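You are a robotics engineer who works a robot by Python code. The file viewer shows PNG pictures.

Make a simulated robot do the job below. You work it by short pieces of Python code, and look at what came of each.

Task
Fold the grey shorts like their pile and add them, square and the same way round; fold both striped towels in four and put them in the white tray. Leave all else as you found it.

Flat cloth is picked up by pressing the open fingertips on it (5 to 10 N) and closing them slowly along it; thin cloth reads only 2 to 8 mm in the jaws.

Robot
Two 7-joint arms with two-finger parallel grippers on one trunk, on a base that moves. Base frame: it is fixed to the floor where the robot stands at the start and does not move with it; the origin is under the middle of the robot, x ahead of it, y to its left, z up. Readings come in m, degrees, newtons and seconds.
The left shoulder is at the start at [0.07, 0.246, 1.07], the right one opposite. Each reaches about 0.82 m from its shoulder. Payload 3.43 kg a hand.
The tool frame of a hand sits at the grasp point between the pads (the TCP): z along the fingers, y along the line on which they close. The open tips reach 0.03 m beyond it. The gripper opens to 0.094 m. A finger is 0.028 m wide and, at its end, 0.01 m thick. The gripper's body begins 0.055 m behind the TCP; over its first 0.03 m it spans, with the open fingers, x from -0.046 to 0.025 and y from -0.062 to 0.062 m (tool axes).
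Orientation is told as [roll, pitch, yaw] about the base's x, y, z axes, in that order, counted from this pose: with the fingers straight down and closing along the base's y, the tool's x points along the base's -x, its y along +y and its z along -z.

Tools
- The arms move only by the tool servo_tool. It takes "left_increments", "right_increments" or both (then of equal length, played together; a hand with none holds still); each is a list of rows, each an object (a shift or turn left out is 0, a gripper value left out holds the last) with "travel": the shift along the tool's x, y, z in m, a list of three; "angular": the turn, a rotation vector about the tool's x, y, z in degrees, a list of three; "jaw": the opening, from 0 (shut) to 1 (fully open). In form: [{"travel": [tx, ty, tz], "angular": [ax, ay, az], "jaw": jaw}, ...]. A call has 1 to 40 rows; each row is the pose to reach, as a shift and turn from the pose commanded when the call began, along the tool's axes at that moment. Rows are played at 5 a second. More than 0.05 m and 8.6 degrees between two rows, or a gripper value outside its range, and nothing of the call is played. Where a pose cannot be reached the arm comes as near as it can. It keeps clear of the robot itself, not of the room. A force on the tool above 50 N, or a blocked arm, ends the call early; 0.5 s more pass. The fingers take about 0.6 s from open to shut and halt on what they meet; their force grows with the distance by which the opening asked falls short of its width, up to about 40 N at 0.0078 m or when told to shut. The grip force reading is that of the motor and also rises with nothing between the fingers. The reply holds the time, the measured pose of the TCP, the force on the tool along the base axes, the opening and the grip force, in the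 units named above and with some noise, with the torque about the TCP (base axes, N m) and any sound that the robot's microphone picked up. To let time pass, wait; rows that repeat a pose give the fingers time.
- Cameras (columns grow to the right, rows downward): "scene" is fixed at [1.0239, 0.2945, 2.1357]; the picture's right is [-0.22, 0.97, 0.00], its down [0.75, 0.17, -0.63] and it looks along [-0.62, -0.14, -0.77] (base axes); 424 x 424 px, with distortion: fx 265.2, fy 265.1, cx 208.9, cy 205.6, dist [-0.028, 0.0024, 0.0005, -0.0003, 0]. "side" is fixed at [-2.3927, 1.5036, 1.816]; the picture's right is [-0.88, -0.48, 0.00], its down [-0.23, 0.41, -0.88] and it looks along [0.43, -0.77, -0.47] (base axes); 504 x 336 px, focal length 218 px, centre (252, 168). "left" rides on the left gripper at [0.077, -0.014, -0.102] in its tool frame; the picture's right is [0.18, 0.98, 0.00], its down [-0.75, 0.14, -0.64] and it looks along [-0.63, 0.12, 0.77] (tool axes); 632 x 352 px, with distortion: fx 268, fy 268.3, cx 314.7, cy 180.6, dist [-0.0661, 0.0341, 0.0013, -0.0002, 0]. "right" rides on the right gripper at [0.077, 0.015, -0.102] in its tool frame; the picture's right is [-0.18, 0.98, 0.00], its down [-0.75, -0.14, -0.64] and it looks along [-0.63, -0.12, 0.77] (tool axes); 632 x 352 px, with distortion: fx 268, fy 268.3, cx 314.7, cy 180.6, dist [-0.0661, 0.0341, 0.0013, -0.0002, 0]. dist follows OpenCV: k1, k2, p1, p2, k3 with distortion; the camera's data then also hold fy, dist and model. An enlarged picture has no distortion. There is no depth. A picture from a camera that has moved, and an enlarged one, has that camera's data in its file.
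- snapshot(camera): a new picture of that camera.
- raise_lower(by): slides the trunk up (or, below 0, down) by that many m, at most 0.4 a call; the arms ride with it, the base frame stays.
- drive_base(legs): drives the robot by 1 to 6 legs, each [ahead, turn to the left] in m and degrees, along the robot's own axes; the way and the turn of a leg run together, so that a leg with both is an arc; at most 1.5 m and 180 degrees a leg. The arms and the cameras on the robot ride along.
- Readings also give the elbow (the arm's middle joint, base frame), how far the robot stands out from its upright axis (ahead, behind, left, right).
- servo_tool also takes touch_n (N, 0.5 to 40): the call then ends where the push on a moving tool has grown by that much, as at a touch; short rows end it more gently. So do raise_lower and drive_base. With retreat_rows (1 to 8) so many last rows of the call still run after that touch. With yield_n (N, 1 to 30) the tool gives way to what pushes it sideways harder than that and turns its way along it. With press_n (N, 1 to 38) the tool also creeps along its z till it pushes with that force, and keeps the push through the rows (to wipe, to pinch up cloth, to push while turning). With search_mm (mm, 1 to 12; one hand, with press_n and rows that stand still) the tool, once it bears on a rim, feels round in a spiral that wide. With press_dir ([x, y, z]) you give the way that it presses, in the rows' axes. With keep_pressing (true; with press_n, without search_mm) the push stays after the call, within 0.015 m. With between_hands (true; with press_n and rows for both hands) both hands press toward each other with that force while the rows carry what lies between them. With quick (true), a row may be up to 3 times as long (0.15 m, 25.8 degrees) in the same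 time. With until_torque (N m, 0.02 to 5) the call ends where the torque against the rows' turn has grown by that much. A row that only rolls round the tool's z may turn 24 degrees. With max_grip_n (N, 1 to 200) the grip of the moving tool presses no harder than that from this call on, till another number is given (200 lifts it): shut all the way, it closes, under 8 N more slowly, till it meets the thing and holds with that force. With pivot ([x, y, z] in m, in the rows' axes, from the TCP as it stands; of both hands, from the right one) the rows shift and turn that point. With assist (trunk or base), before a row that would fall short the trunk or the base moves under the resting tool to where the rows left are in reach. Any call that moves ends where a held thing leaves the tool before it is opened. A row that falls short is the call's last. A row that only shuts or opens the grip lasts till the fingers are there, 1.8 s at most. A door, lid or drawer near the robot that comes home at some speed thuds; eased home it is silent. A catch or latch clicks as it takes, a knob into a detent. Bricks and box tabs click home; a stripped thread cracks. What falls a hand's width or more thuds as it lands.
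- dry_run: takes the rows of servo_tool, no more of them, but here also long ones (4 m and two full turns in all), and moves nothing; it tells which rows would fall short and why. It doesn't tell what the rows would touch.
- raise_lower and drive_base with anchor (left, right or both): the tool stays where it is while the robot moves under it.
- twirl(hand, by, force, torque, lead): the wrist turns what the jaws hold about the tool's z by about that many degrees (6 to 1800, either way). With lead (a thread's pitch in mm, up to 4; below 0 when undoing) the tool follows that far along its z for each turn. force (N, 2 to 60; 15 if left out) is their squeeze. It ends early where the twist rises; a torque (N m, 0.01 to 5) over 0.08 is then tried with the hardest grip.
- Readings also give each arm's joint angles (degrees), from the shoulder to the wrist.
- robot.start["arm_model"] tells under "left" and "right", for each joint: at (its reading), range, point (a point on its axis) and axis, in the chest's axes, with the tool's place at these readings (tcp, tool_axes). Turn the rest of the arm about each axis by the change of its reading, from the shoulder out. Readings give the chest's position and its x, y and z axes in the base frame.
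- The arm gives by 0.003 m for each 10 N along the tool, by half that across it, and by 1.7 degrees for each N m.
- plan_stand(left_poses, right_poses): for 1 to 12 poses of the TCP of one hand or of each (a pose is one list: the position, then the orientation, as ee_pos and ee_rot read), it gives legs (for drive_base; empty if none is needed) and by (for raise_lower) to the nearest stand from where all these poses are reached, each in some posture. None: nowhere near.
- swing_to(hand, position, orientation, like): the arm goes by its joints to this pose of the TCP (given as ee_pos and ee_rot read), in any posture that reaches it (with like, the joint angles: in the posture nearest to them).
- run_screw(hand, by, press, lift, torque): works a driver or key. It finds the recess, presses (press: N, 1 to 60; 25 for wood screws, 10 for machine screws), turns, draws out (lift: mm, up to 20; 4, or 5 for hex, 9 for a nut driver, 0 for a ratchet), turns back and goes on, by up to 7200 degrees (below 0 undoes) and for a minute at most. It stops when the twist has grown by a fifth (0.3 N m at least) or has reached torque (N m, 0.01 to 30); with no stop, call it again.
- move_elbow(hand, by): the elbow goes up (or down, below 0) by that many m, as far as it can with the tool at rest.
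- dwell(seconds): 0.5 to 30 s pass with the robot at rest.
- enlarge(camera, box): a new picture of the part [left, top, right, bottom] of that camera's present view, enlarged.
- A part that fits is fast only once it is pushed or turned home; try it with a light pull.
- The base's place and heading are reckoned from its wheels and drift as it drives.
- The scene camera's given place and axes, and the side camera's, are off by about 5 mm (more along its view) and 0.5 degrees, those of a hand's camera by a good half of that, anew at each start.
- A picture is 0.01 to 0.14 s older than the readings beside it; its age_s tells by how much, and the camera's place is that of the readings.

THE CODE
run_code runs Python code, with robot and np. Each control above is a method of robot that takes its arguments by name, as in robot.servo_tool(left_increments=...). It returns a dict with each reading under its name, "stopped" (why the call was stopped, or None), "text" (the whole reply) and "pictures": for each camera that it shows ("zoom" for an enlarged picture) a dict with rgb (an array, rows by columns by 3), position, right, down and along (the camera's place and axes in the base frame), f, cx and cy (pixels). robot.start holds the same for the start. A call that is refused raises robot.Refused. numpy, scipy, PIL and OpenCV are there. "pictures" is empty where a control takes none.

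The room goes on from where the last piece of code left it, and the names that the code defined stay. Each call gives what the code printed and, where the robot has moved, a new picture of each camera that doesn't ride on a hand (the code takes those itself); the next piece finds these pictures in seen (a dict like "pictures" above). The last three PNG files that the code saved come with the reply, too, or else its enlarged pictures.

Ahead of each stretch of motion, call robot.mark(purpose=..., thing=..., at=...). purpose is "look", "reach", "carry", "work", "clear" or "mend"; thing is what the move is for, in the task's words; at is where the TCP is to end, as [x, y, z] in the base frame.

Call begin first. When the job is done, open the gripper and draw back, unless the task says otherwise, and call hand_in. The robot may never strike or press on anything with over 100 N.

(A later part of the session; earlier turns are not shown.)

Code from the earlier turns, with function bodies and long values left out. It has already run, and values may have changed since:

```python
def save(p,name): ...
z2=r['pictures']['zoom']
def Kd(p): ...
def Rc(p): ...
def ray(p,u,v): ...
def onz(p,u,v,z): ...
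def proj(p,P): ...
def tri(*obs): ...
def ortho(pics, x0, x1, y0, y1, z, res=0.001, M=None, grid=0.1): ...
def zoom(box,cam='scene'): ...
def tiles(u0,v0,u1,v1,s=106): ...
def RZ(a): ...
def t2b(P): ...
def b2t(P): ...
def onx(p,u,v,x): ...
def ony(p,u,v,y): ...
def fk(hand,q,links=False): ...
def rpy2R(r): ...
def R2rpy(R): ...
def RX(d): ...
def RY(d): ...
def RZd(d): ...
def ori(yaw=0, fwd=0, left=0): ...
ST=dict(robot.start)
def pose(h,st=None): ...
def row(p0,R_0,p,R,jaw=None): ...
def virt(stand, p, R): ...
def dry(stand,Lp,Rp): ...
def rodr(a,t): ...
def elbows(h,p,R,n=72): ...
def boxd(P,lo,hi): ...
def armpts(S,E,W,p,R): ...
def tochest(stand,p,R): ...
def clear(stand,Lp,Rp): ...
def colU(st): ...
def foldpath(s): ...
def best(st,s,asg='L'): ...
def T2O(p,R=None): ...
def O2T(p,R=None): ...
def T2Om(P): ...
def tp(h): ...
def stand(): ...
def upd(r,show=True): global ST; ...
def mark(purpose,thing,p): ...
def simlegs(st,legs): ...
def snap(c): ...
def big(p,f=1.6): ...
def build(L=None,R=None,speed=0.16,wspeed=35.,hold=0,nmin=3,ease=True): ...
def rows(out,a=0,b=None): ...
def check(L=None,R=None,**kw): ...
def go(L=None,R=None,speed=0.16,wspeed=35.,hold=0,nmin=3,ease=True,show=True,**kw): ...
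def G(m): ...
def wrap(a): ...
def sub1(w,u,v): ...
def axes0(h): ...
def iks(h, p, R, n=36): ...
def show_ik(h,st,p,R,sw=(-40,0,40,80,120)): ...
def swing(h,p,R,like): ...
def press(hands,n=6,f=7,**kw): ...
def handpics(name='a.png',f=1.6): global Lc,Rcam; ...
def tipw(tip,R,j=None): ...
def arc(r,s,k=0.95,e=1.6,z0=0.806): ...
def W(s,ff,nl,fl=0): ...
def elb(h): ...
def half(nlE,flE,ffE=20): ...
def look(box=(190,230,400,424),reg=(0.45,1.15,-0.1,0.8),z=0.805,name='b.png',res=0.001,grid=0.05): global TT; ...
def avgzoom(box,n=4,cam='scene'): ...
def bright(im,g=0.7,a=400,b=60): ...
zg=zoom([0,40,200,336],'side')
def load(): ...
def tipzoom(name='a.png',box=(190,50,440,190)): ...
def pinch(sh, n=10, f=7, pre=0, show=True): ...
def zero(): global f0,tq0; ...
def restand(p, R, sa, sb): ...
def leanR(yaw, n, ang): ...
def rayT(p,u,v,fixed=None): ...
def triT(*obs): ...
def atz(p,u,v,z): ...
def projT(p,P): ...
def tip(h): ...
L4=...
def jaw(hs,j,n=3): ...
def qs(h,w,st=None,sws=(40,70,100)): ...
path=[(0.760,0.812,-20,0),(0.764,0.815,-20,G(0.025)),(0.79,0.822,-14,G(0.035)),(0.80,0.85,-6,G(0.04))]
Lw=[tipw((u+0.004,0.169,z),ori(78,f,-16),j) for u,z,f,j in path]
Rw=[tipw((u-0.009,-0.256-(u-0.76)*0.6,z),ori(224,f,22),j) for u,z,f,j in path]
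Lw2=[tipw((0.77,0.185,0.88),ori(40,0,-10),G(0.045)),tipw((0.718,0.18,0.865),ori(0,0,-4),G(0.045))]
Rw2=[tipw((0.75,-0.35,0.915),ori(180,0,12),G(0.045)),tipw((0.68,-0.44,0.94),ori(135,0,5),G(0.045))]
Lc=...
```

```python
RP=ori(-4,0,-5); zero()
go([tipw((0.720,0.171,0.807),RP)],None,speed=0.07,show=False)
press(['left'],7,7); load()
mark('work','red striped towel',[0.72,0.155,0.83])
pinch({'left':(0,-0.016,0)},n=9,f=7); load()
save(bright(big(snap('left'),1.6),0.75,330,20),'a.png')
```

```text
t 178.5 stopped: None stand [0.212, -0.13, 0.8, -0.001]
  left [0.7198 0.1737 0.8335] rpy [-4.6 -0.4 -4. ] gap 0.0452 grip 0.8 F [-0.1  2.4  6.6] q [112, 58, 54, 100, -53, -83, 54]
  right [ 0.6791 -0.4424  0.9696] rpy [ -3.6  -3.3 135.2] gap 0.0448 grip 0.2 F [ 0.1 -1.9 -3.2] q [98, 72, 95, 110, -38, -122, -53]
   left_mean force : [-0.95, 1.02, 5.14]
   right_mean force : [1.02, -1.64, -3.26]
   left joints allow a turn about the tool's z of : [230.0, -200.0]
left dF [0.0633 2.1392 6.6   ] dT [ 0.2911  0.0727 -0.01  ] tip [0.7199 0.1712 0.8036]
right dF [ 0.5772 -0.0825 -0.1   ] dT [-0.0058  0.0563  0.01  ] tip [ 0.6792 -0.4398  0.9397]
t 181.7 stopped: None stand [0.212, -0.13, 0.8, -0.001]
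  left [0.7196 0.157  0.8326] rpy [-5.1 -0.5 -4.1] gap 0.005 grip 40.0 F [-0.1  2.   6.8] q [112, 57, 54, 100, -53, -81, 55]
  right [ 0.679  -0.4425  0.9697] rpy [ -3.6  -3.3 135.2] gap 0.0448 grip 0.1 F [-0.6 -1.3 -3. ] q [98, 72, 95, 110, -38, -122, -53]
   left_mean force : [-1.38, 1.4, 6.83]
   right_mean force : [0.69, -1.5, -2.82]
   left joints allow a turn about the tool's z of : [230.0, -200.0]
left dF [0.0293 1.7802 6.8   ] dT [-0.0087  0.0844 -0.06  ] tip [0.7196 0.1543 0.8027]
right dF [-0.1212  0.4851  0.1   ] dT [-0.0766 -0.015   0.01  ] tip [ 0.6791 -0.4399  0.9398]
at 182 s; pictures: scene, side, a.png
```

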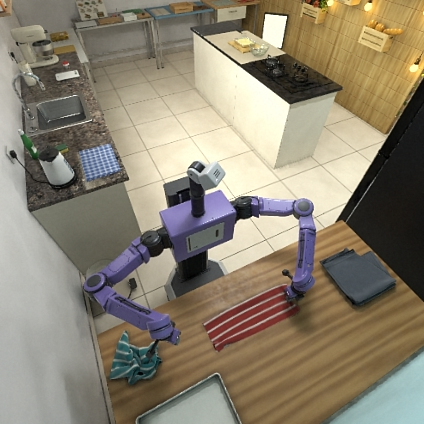

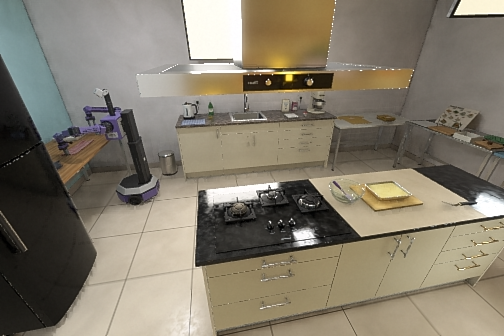

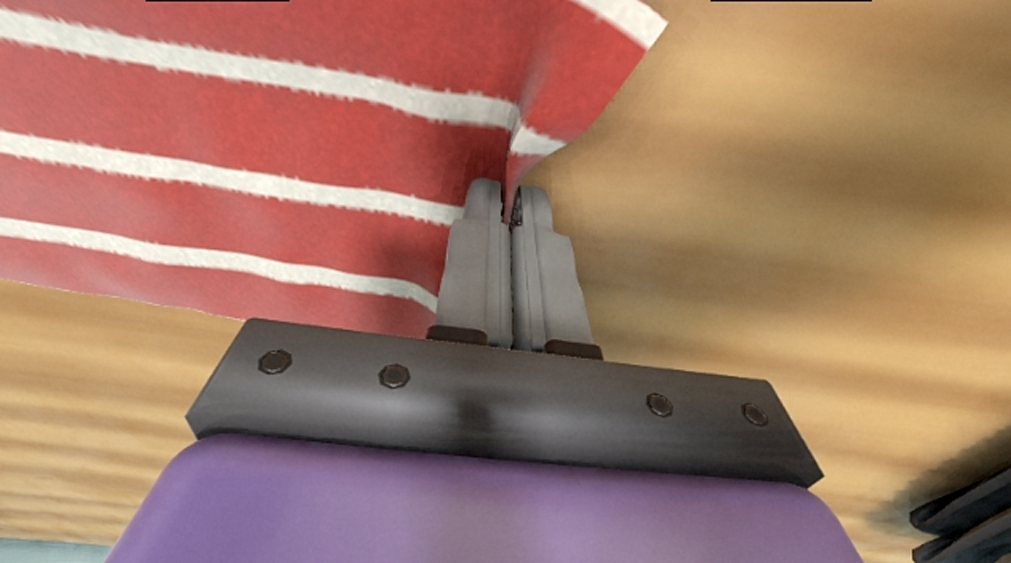

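```python
path=[(0.719,0.146,0.835,-4,-5),(0.717,0.09,0.90,-3,-3),(0.714,0.01,0.958,-2,0)]
Lw=[tipw((u,v,z),ori(y,0,l)) for u,v,z,y,l in path]
path2=[(0.712,-0.055,0.968,-1,2),(0.709,-0.13,0.925,0,4),(0.706,-0.20,0.865,1,6),(0.704,-0.242,0.826,1,8)]
Lw2=[tipw((u,v,z),ori(y,0,l)) for u,v,z,y,l in path2]
if check(Lw+Lw2,None,speed=0.12):
    mark('work','red striped towel',Lw2[-1][0]); go(Lw,None,speed=0.12); save(bright(big(snap('left'),1.6),0.75,330,20),'a.png'); save(big(zoom([190,250,300,360]),2),'b.png')
```

```text
24 rows: every row is in reach
t 184.6 stopped: None stand [0.212, -0.13, 0.8, 0.0]
  left [0.7144 0.01   0.985 ] rpy [-0.2 -0.1 -2. ] gap 0.005 grip 40.2 F [0.4 0.6 0. ] q [128, 34, 60, 97, -30, -96, 79]
  right [ 0.6797 -0.4424  0.9694] rpy [ -3.6  -3.3 135.2] gap 0.0448 grip 0.1 F [-0.4 -2.7 -3.3] q [98, 72, 95, 110, -38, -122, -53]
   left joints allow a turn about the tool's z of : [300.0, -150.0]
at 185 s; pictures: scene, side, a.png, b.png
```

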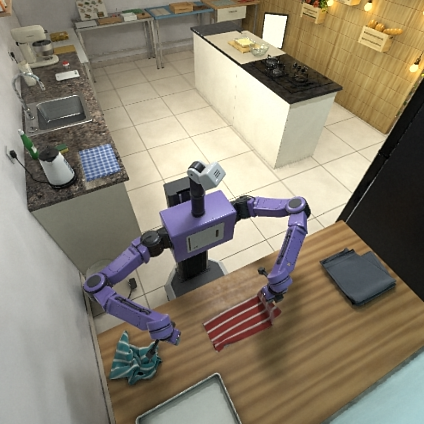

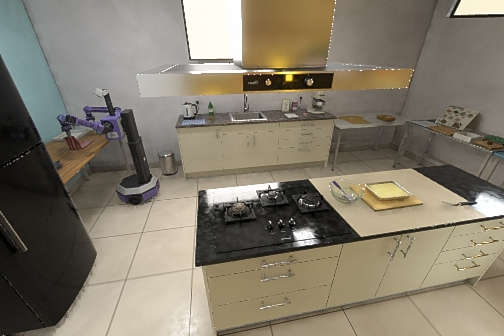

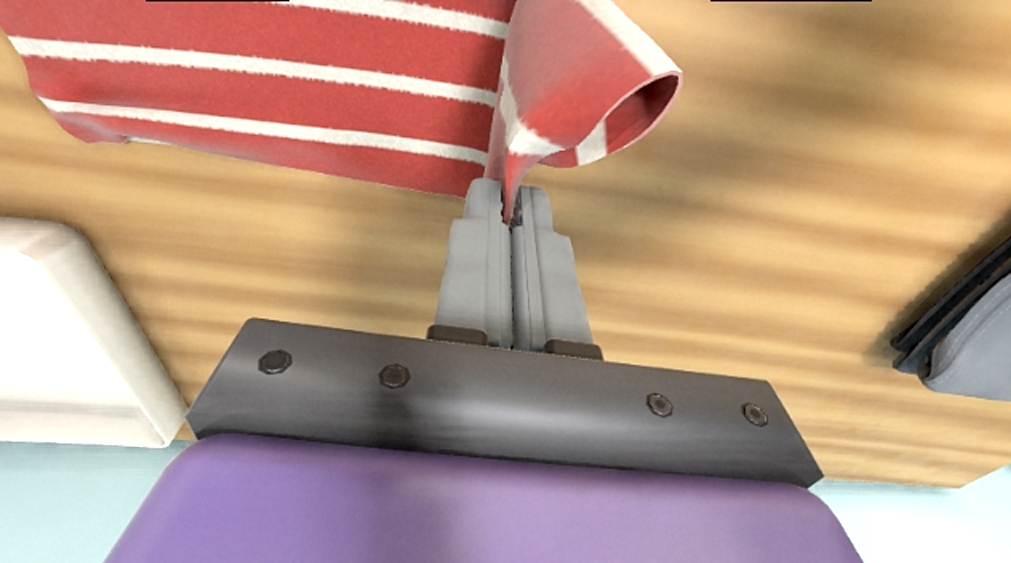

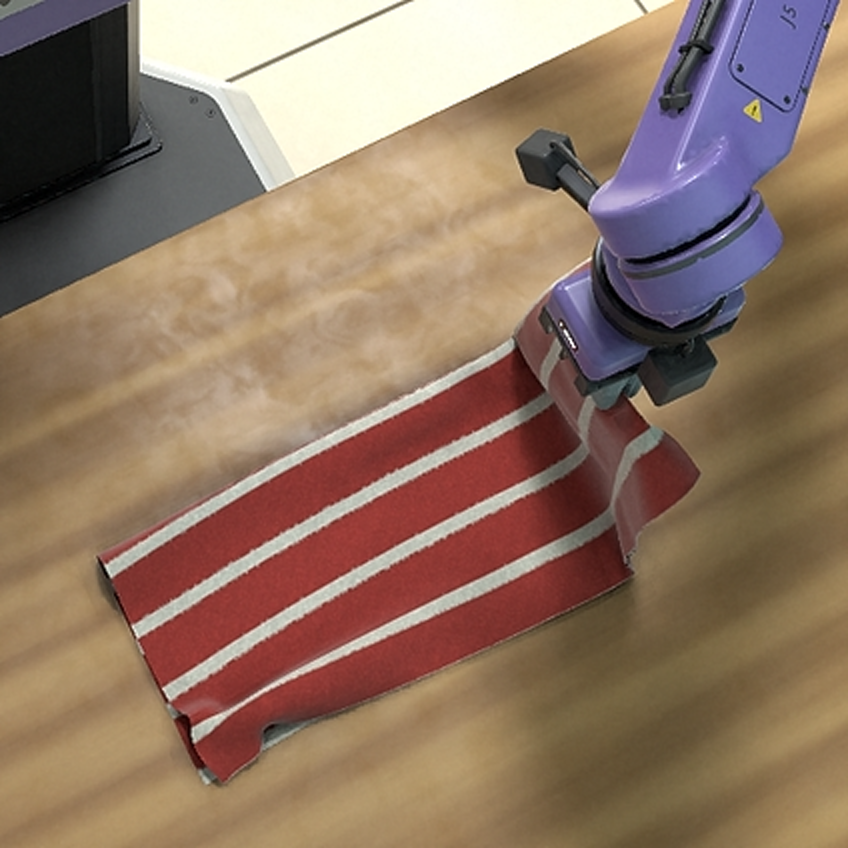

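```python
go(Lw2,None,speed=0.12); save(bright(big(snap('left'),1.6),0.75,330,20),'a.png'); save(big(zoom([180,270,280,370]),2),'b.png')
```

```text
t 188.3 stopped: None stand [0.212, -0.13, 0.8, -0.0]
  left [ 0.7046 -0.2458  0.8553] rpy [ 8.1 -0.2  1. ] gap 0.0049 grip 39.4 F [-0.   0.8  0.2] q [109, -18, 58, 58, -29, -92, 93]
  right [ 0.6796 -0.4425  0.9694] rpy [ -3.6  -3.3 135.2] gap 0.0448 grip 0.0 F [-0.2 -2.  -3.1] q [98, 72, 95, 110, -38, -122, -53]
   left joints allow a turn about the tool's z of : [290.0, -40.0]
at 188 s; pictures: scene, side, a.png, b.png
```

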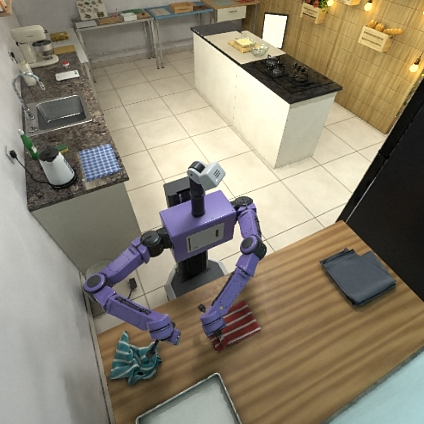

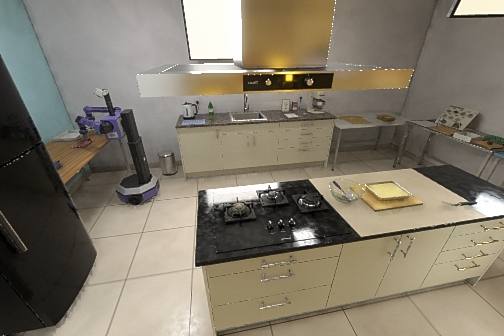

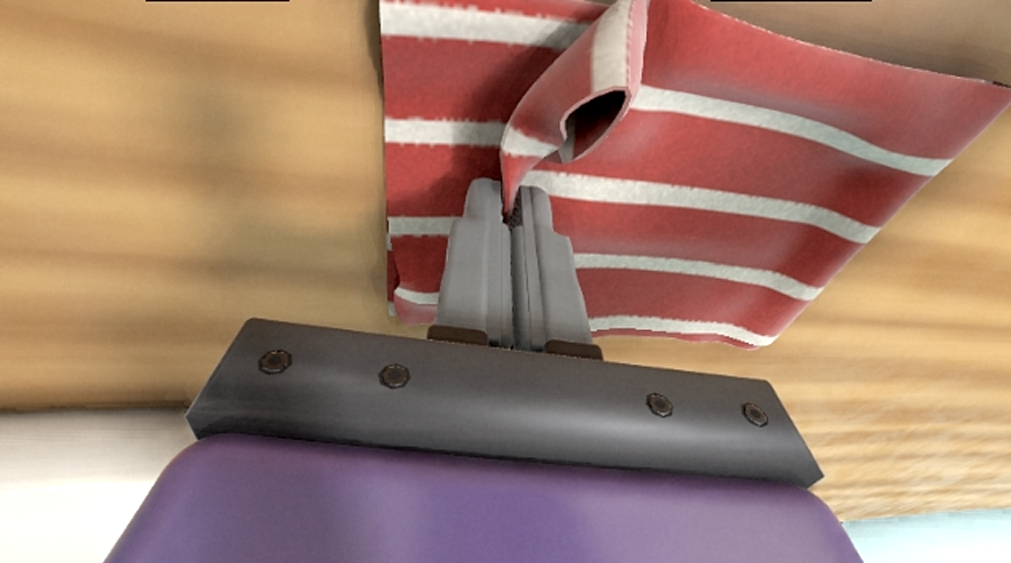

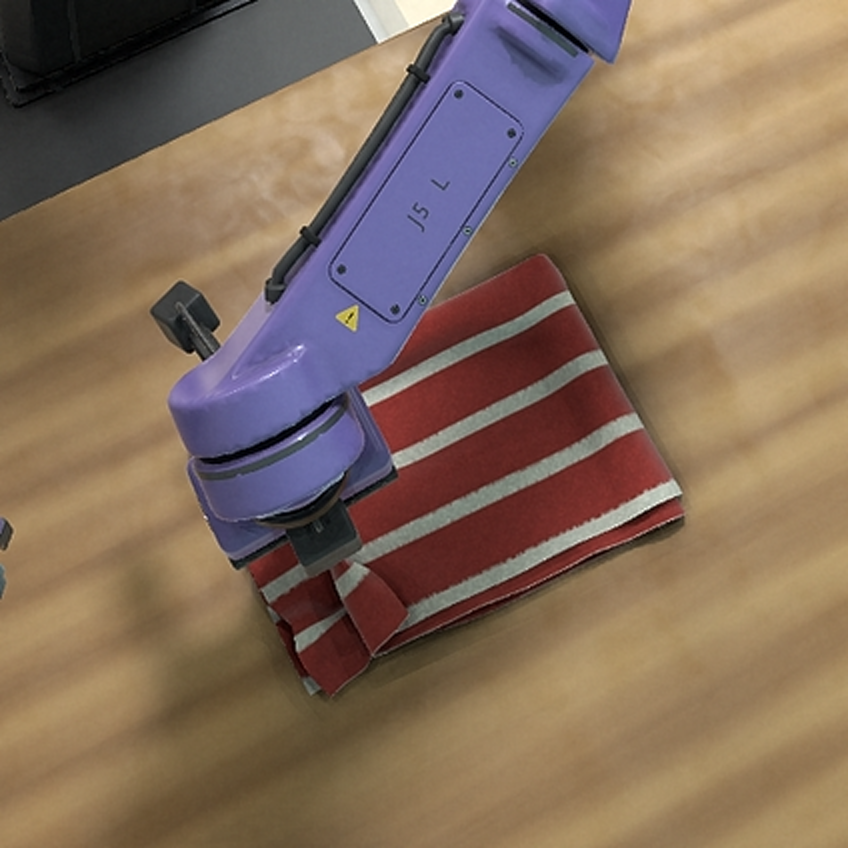

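```python
path=[(-0.243,0.816,7,0),(-0.24,0.816,2,G(0.03)),(-0.275,0.816,-8,G(0.035)),(-0.312,0.818,-16,G(0.035)),(-0.31,0.86,-18,G(0.04)),(-0.20,0.90,-12,G(0.05))]
Lw=[tipw((0.704 if i<5 else 0.68,v,z),ori(1 if i<5 else -15,0,l),j) for i,(v,z,l,j) in enumerate(path)]
if check(Lw,None,speed=0.08):
    mark('clear','red striped towel',Lw[-1][0]); go(Lw,None,speed=0.08); save(bright(big(snap('left'),1.6),0.75,330,20),'a.png'); save(big(zoom([190,280,280,370]),2),'b.png')
```

```text
18 rows: every row is in reach
t 192.6 stopped: None stand [0.212, -0.13, 0.8, 0.001]
  left [ 0.6801 -0.1939  0.929 ] rpy [-11.4  -3.1 -14.7] gap 0.0497 grip 0.0 F [-0.8  0.1 -0.7] q [116, 11, 69, 90, -38, -76, 75]
  right [ 0.6797 -0.4426  0.9693] rpy [ -3.6  -3.3 135.1] gap 0.0448 grip 0.1 F [-0.  -2.3 -3.1] q [98, 72, 95, 110, -38, -121, -53]
   left joints allow a turn about the tool's z of : [290.0, -140.0]
at 193 s; pictures: scene, side, a.png, b.png
```

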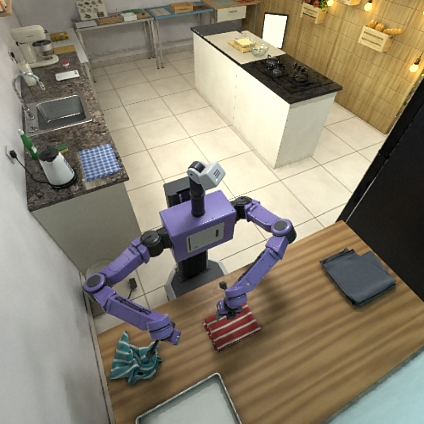

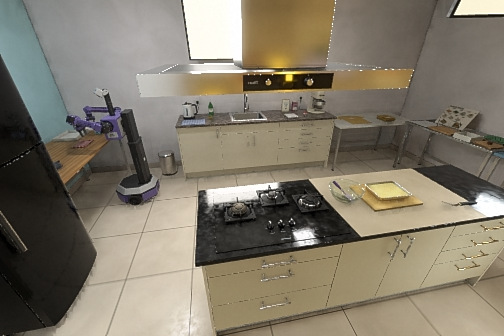

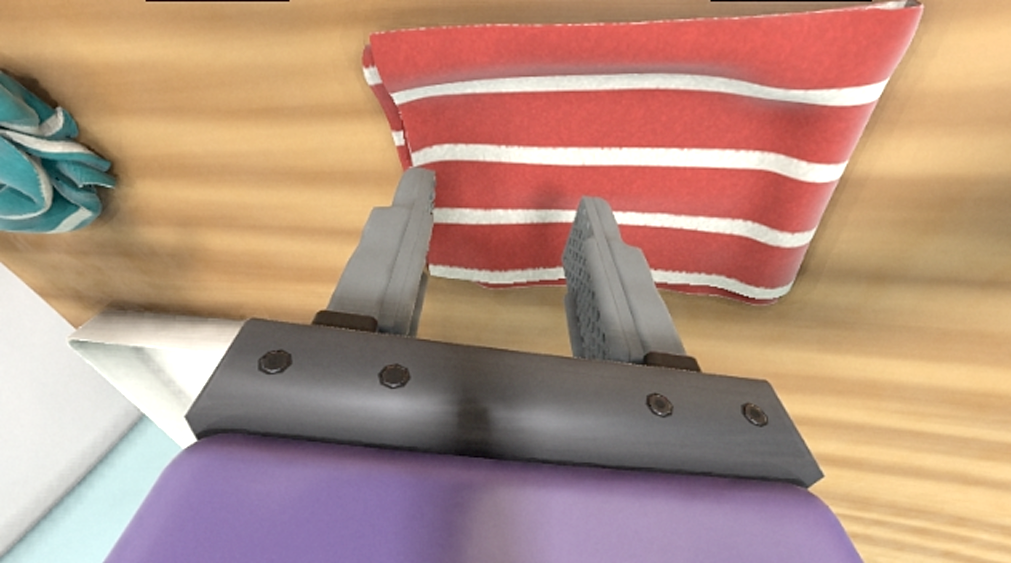

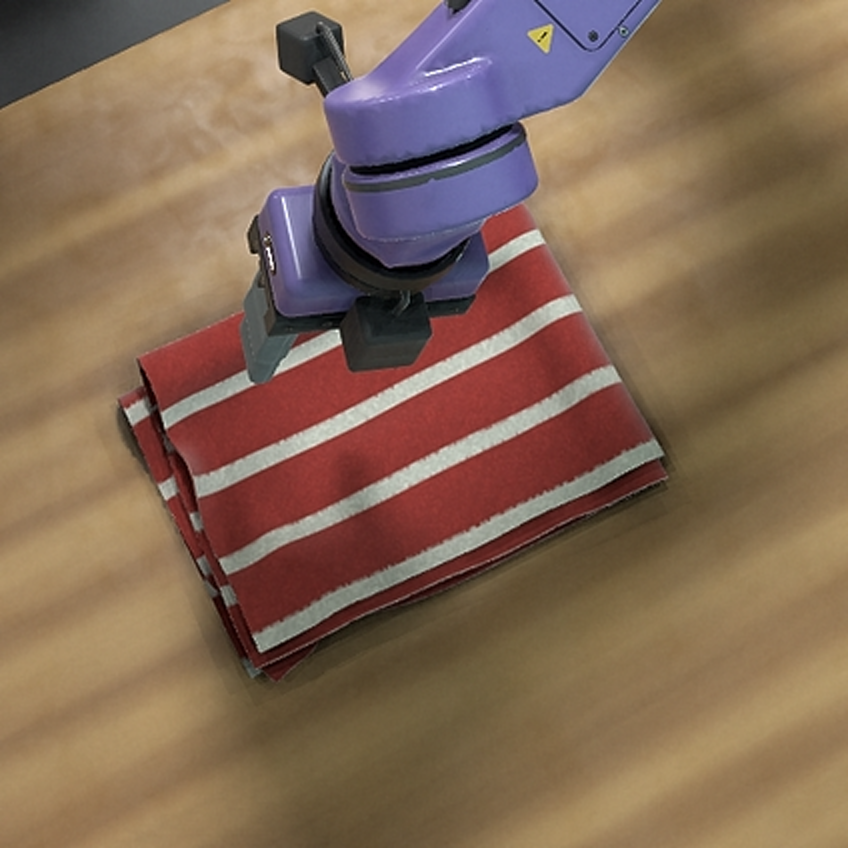

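```python
Lc5=snap('left'); R5=snap('right')
save(ortho([Lc5],0.58,0.86,-0.33,0.02,0.81,0.0005,T2Om,0.02),'a.png')
print('tray rim near left',triT((L4,213/1.6,214/1.6),(Lc,322/1.6,158/1.6)) if False else '')
for z in(0.84,0.845,0.85): print(z,'scene',atz(z2,337,274,z),atz(z2,124,399,z),' L4',atz(L4,208/1.6,215/1.6,z),atz(L4,297/1.6,38/1.6,z))
print('wall foot (side cam)',[atz(zb0,u,v,0.0) for zb0,u,v in[(zg,310/2,303/2),(zg,355/2,300/2)]])
zb_=zoom([100,80,190,215],'side'); save(big(zb_,2),'b.png'); save(big(R5),'c.png')
```

```text
tray rim near left 
0.84 scene [ 0.8577 -0.3186  0.84  ] [ 0.8584 -0.6675  0.84  ]  L4 [ 0.8577 -0.3219  0.84  ] [ 0.8674 -0.6754  0.84  ]
0.845 scene [ 0.8582 -0.3189  0.845 ] [ 0.8589 -0.6666  0.845 ]  L4 [ 0.8544 -0.3161  0.845 ] [ 0.8639 -0.6618  0.845 ]
0.85 scene [ 0.8587 -0.3193  0.85  ] [ 0.8594 -0.6656  0.85  ]  L4 [ 0.8511 -0.3103  0.85  ] [ 0.8604 -0.6481  0.85  ]
wall foot (side cam) [array([ 0.4466, -0.8418,  0.    ]), array([ 0.1248, -0.8304,  0.    ])]
at 193 s; pictures: a.png, b.png, c.png
```

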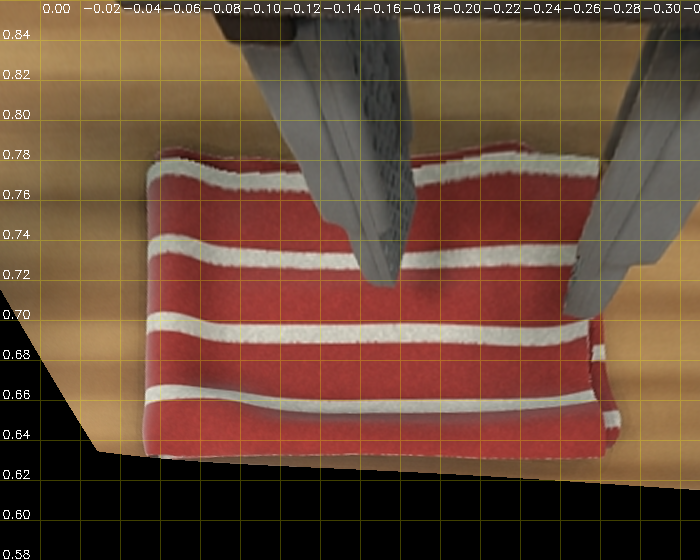

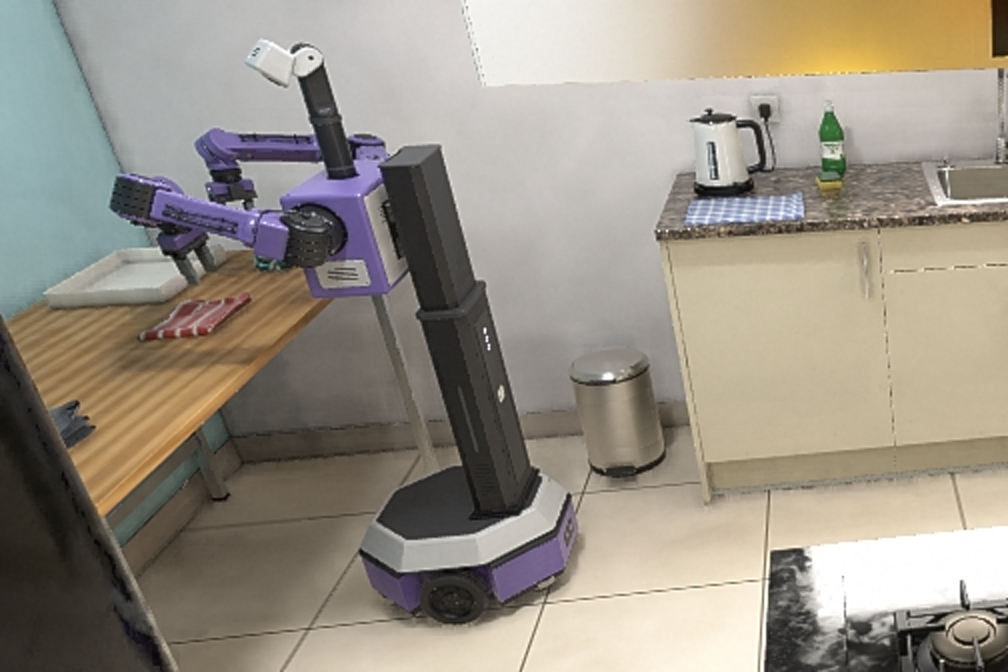

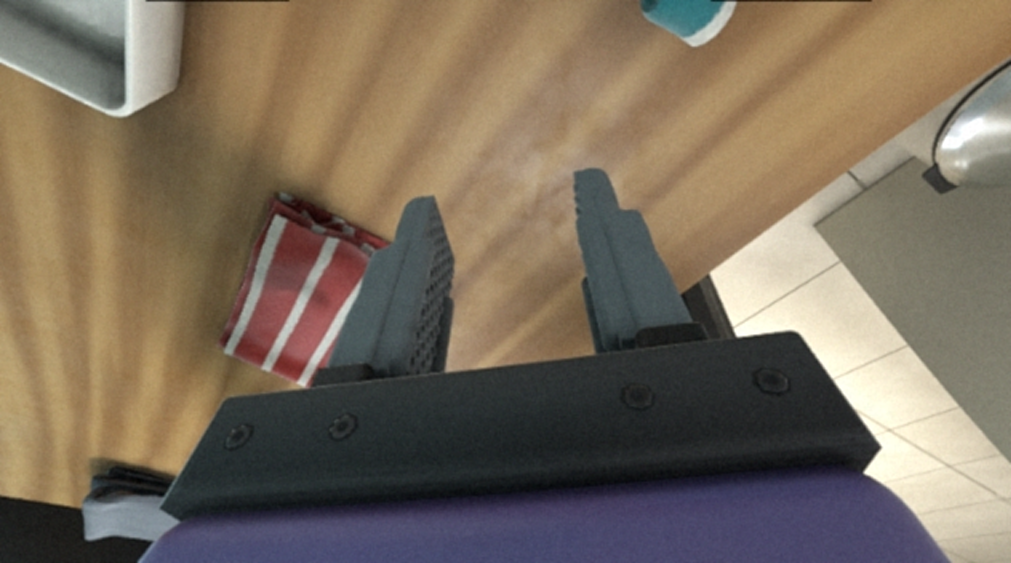

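```python
RLp=ori(-90,7); RRp=ori(90,7)
Lw=[tipw((0.655,-0.095,0.875),ori(-80,5),G(0.052)),tipw((0.651,-0.088,0.845),RLp,G(0.052))]
Rw=[tipw((0.655,-0.265,0.88),ori(97,5),G(0.052)),tipw((0.651,-0.248,0.845),RRp,G(0.052))]
if check(Lw+[tipw((0.651,-0.088,0.81),RLp)],Rw+[tipw((0.651,-0.248,0.81),RRp)]):
    mark('reach','red striped towel',[0.648,-0.168,0.835]); go(Lw,Rw,speed=0.15,wspeed=40); handpics()
    save(np.hstack([ortho([Lc],0.58,0.82,-0.2,0.02,0.81,0.0005,T2Om,0.02),ortho([Rcam],0.58,0.82,-0.35,-0.13,0.81,0.0005,T2Om,0.02)]),'b.png')
```

```text
15 rows: every row is in reach
t 195.5 stopped: None stand [0.212, -0.13, 0.8, -0.001]
  left [ 0.6471 -0.0882  0.8752] rpy [  6.7  -0.1 -89.9] gap 0.0517 grip 0.1 F [-1.9  0.3  0. ] q [107, 28, 72, 112, -60, -89, 18]
  right [ 0.6478 -0.2475  0.8756] rpy [-6.7  0.  90.1] gap 0.0528 grip 0.0 F [-0.4 -1.9 -1.8] q [96, 46, 83, 121, -63, -101, 17]
   left joints allow a turn about the tool's z of : [220.0, -220.0]
   right joints allow a turn about the tool's z of : [240.0, -200.0]
at 196 s; pictures: scene, side, a.png, b.png
```

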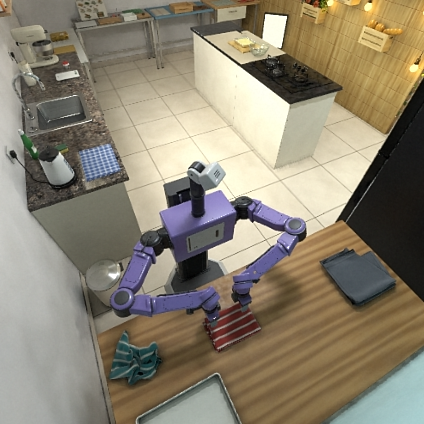

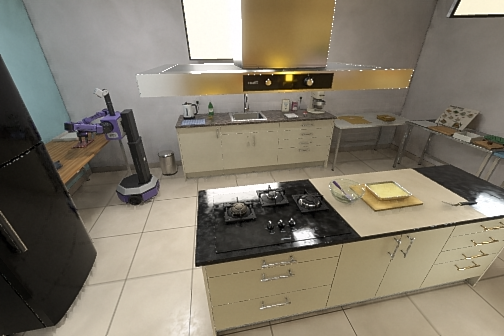

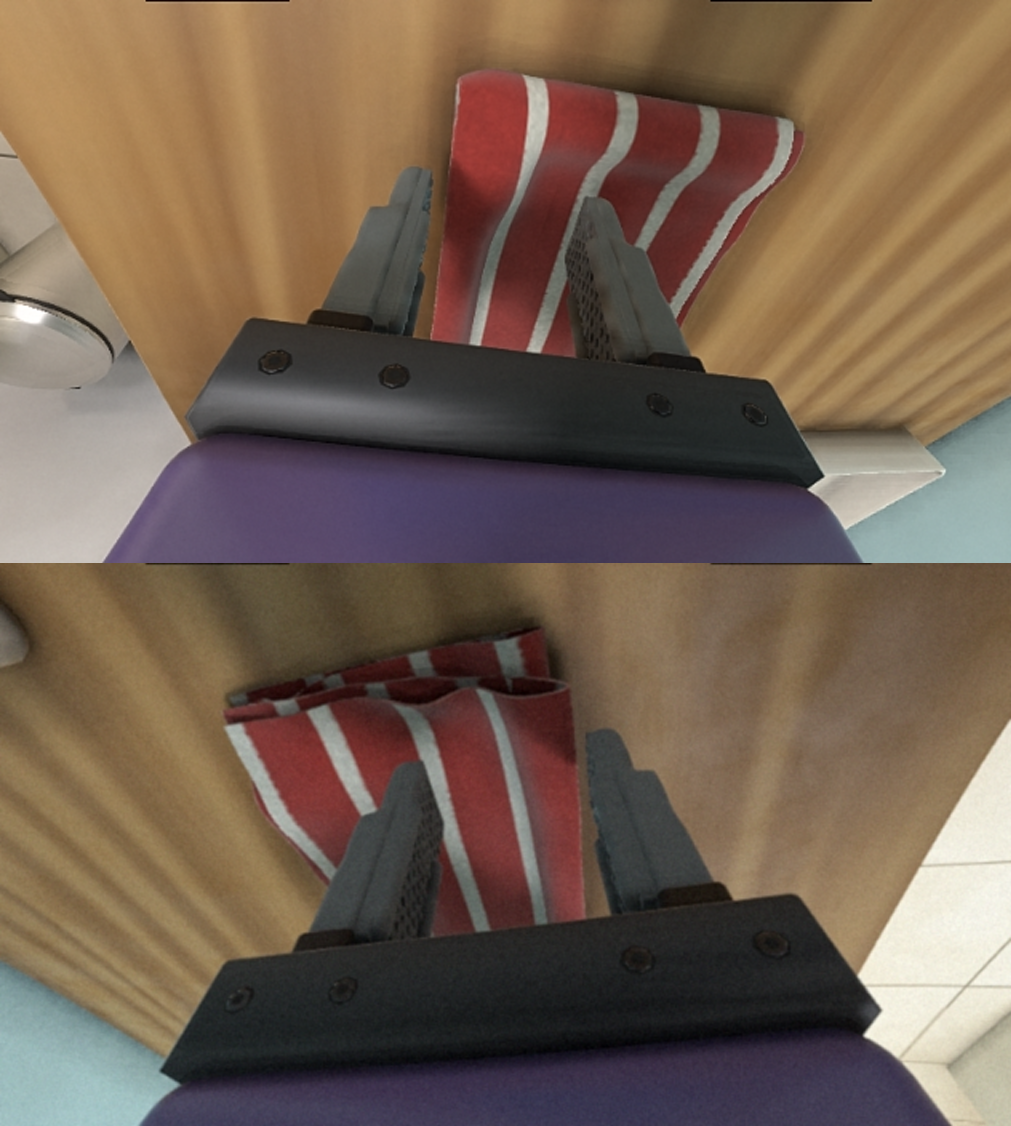

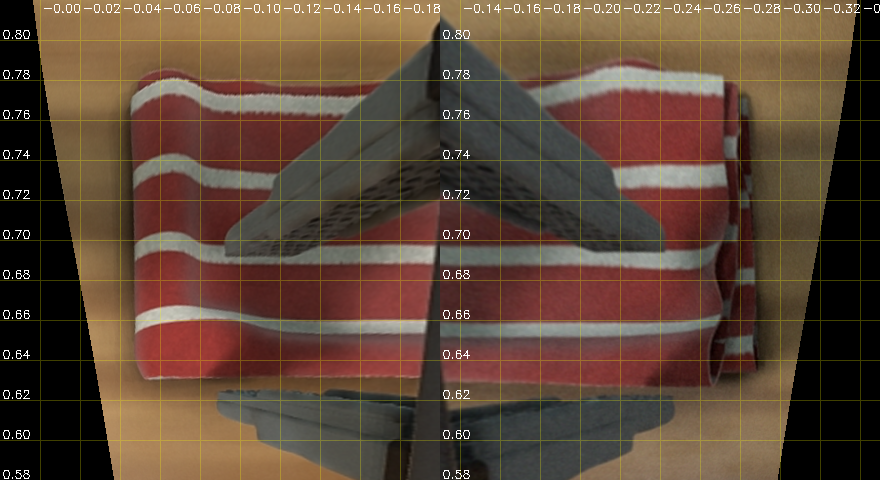

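```python
zero()
go([tipw((0.651,-0.088,0.809),RLp)],[tipw((0.649,-0.246,0.809),RRp)],speed=0.06,show=False)
press(['left','right'],7,8); load()
mark('work','red striped towel',[0.665,-0.168,0.835])
pinch({'left':(0.016,0,0),'right':(0.016,0,0)},n=9,f=8); load()
za=zoom((190,40,440,180),'right'); zb=zoom((190,40,440,180),'left'); save(big(np.vstack([zb['rgb'],za['rgb']]),1.4),'a.png')
```

```text
t 198.7 stopped: None stand [0.212, -0.13, 0.8, -0.0]
  left [ 0.6471 -0.0881  0.835 ] rpy [  7.   -0.1 -89.9] gap 0.0514 grip 0.0 F [ 0.3 -0.5  7.8] q [102, 27, 70, 112, -67, -86, 18]
  right [ 0.6458 -0.2459  0.8338] rpy [-6.8 -0.2 89.6] gap 0.0526 grip 0.2 F [-0.1 -2.1  8.2] q [90, 46, 81, 120, -71, -97, 17]
   left_mean force : [-0.12, 0.04, 5.66]
   right_mean force : [0.94, -1.78, 5.35]
   left joints allow a turn about the tool's z of : [200.0, -210.0]
   right joints allow a turn about the tool's z of : [160.0, -190.0]
left dF [ 2.2118 -0.7666  7.8   ] dT [-0.1149  0.2867  0.    ] tip [ 0.6508 -0.0882  0.8052]
right dF [ 0.2328 -0.1892 10.    ] dT [-0.1096  0.3725  0.02  ] tip [ 0.6494 -0.2459  0.804 ]
t 205.9 stopped: None stand [0.212, -0.13, 0.8, -0.0]
  left [ 0.662  -0.0885  0.839 ] rpy [  7.2  -0.3 -89.9] gap 0.0063 grip 31.6 F [-2.2 -2.2  7.7] q [102, 26, 70, 108, -66, -85, 15]
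  right [ 0.6612 -0.2448  0.8323] rpy [-7.7  0.2 89.7] gap 0.0071 grip 8.2 F [-2.  -1.7  8.3] q [91, 44, 81, 117, -72, -96, 15]
   left_mean force : [-0.49, -3.16, 7.79]
   right_mean force : [-0.64, -2.79, 7.85]
   left joints allow a turn about the tool's z of : [200.0, -210.0]
   right joints allow a turn about the tool's z of : [160.0, -190.0]
left dF [-0.238  -2.5126  7.7   ] dT [-0.1164  0.0946 -0.04  ] tip [ 0.6658 -0.0887  0.8092]
right dF [-1.6541  0.1845 10.1   ] dT [-0.1111 -0.0257  0.    ] tip [ 0.6652 -0.2449  0.8026]
at 206 s; pictures: scene, side, a.png
```

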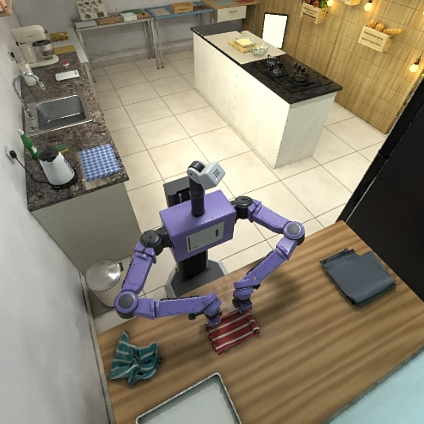

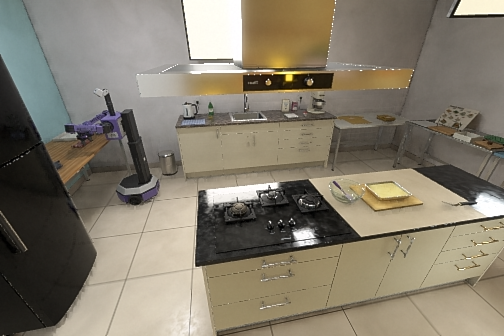

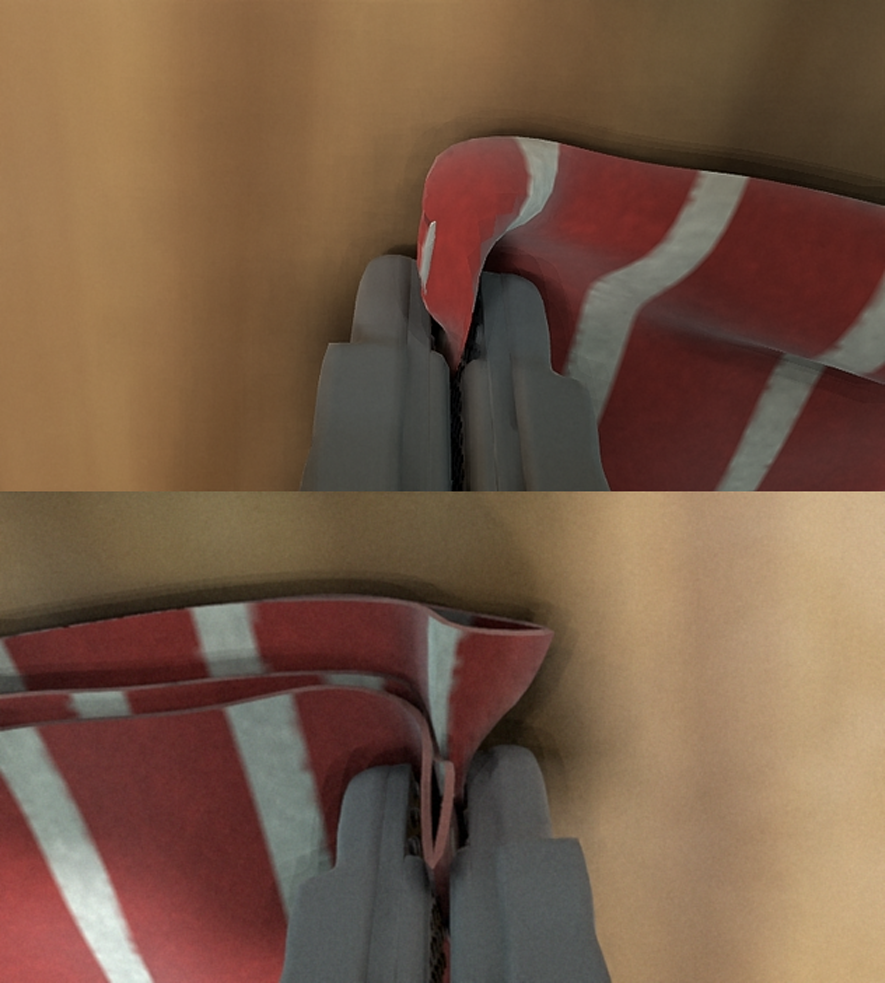

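```python
sa=stand(); legsT=[[0,-23],[0.187,0]]; sb=simlegs(sa,legsT); print(sb)
Ls=tipw((1.04,-0.414,1.0),ori(-90,36)); Rs=tipw((1.04,-0.570,1.0),ori(90,36))
Le=restand(Ls[0],Ls[1],sa,sb); Re=restand(Rs[0],Rs[1],sa,sb); print(Le[0],Re[0])
path=[(0.675,0.84,8),(0.72,0.905,13),(0.79,0.965,21)]
Lw=[tipw((u,-0.0887,z),ori(-90,f)) for u,z,f in path]+[Le]; Rw=[tipw((u,-0.245,z),ori(90,f)) for u,z,f in path]+[Re]
if check(Lw,Rw,speed=0.13):
    mark('carry','red striped towel',[0.95,-0.49,0.845]); go(Lw,Rw,speed=0.13); handpics(); save(big(zoom([180,290,310,420]),2),'b.png')
```

```text
(np.float64(0.3851377993594685), np.float64(-0.20065622713505193), np.float64(-22.199999999999942))
[ 0.8819 -0.0774  1.0243] [ 0.9429 -0.221   1.0243]
17 rows: every row is in reach
t 209.9 stopped: None stand [0.212, -0.13, 0.8, 0.001]
  left [ 0.8842 -0.0782  1.019 ] rpy [ 36.1   0.3 -67.1] gap 0.006 grip 30.5 F [-0.7  0.1  0.9] q [113, 7, 72, 63, -70, -94, 17]
  right [ 0.9461 -0.223   1.0182] rpy [-35.6  -0.5 112.9] gap 0.0067 grip 6.8 F [ 0.8 -2.7 -2.9] q [94, 20, 102, 57, -80, -82, -51]
   left joints allow a turn about the tool's z of : [190.0, -170.0]
   right joints allow a turn about the tool's z of : [220.0, -120.0]
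at 211 s; pictures: scene, side, a.png, b.png
```

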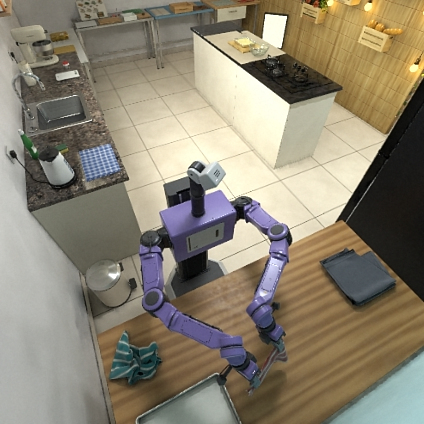

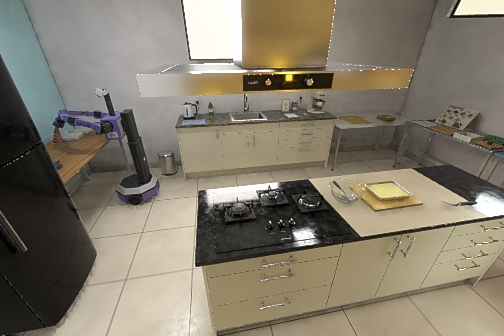

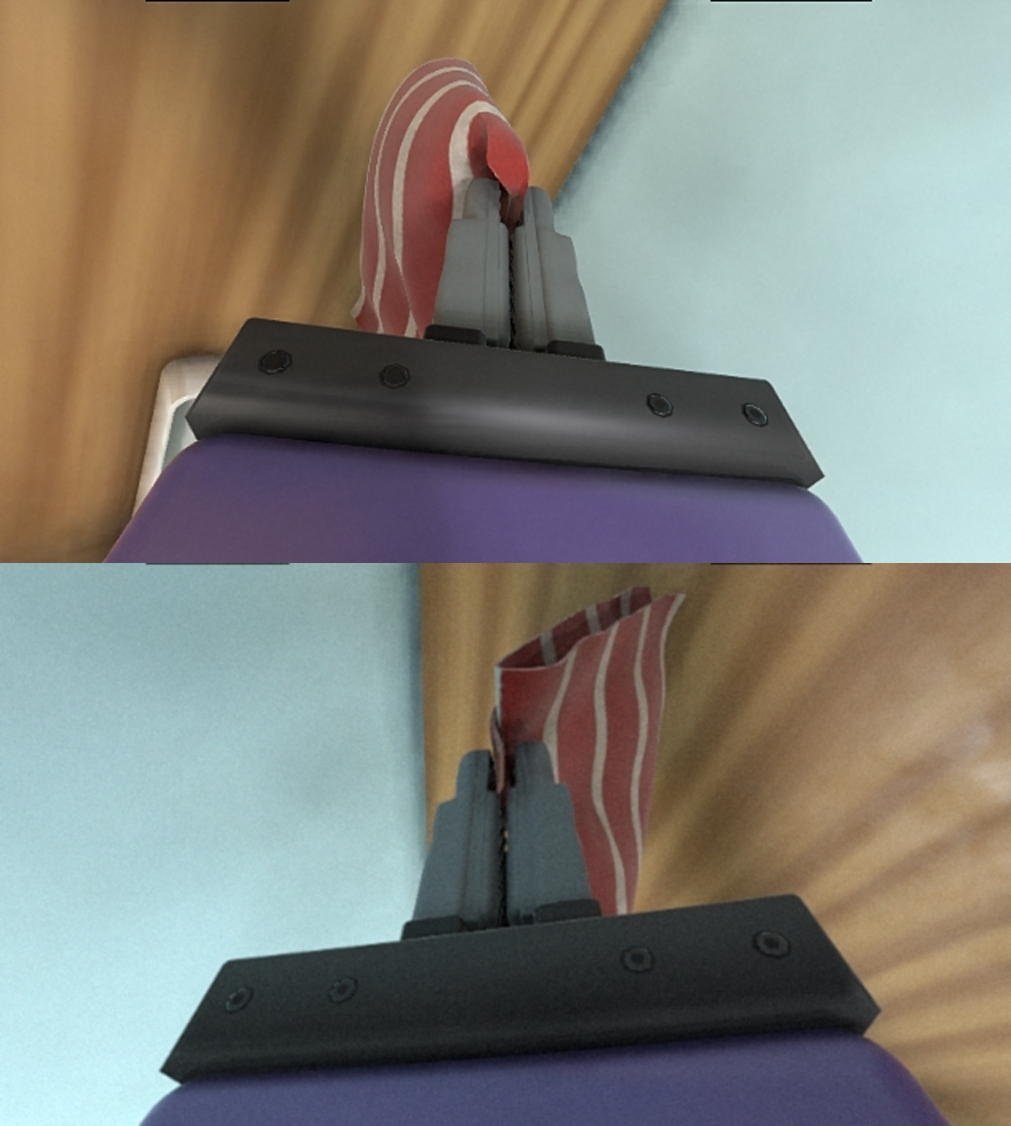

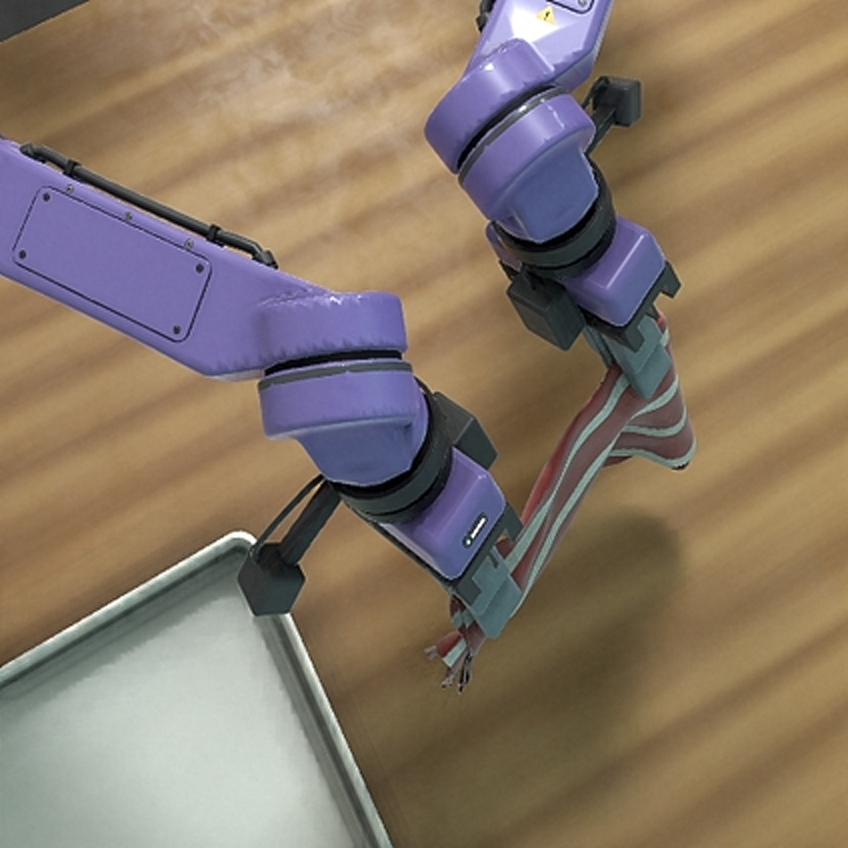

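```python
upd(robot.drive_base(legs=legsT)); handpics(); print(O2T(ST['right_elbow']))
save(np.hstack([ortho([p],0.8,1.2,-0.72,-0.27,0.843,0.0009,T2Om,0.05) for p in(Lc,Rcam)]),'b.png')
```

```text
t 217.0 stopped: None stand [0.392, -0.203, -22.7, 0.001]
  left [ 1.0235 -0.4168  1.02  ] rpy [ 36.    0.3 -90.3] gap 0.006 grip 29.9 F [ 0.5  0.3 -0.1] q [113, 6, 72, 63, -70, -95, 17]
  right [ 1.024  -0.5732  1.018 ] rpy [-35.7  -0.5  89.7] gap 0.0067 grip 6.8 F [-0.5 -2.3 -2.5] q [94, 20, 102, 58, -80, -81, -50]
[ 0.5911 -0.6308  1.097 ]
at 217 s; pictures: scene, side, a.png, b.png
```

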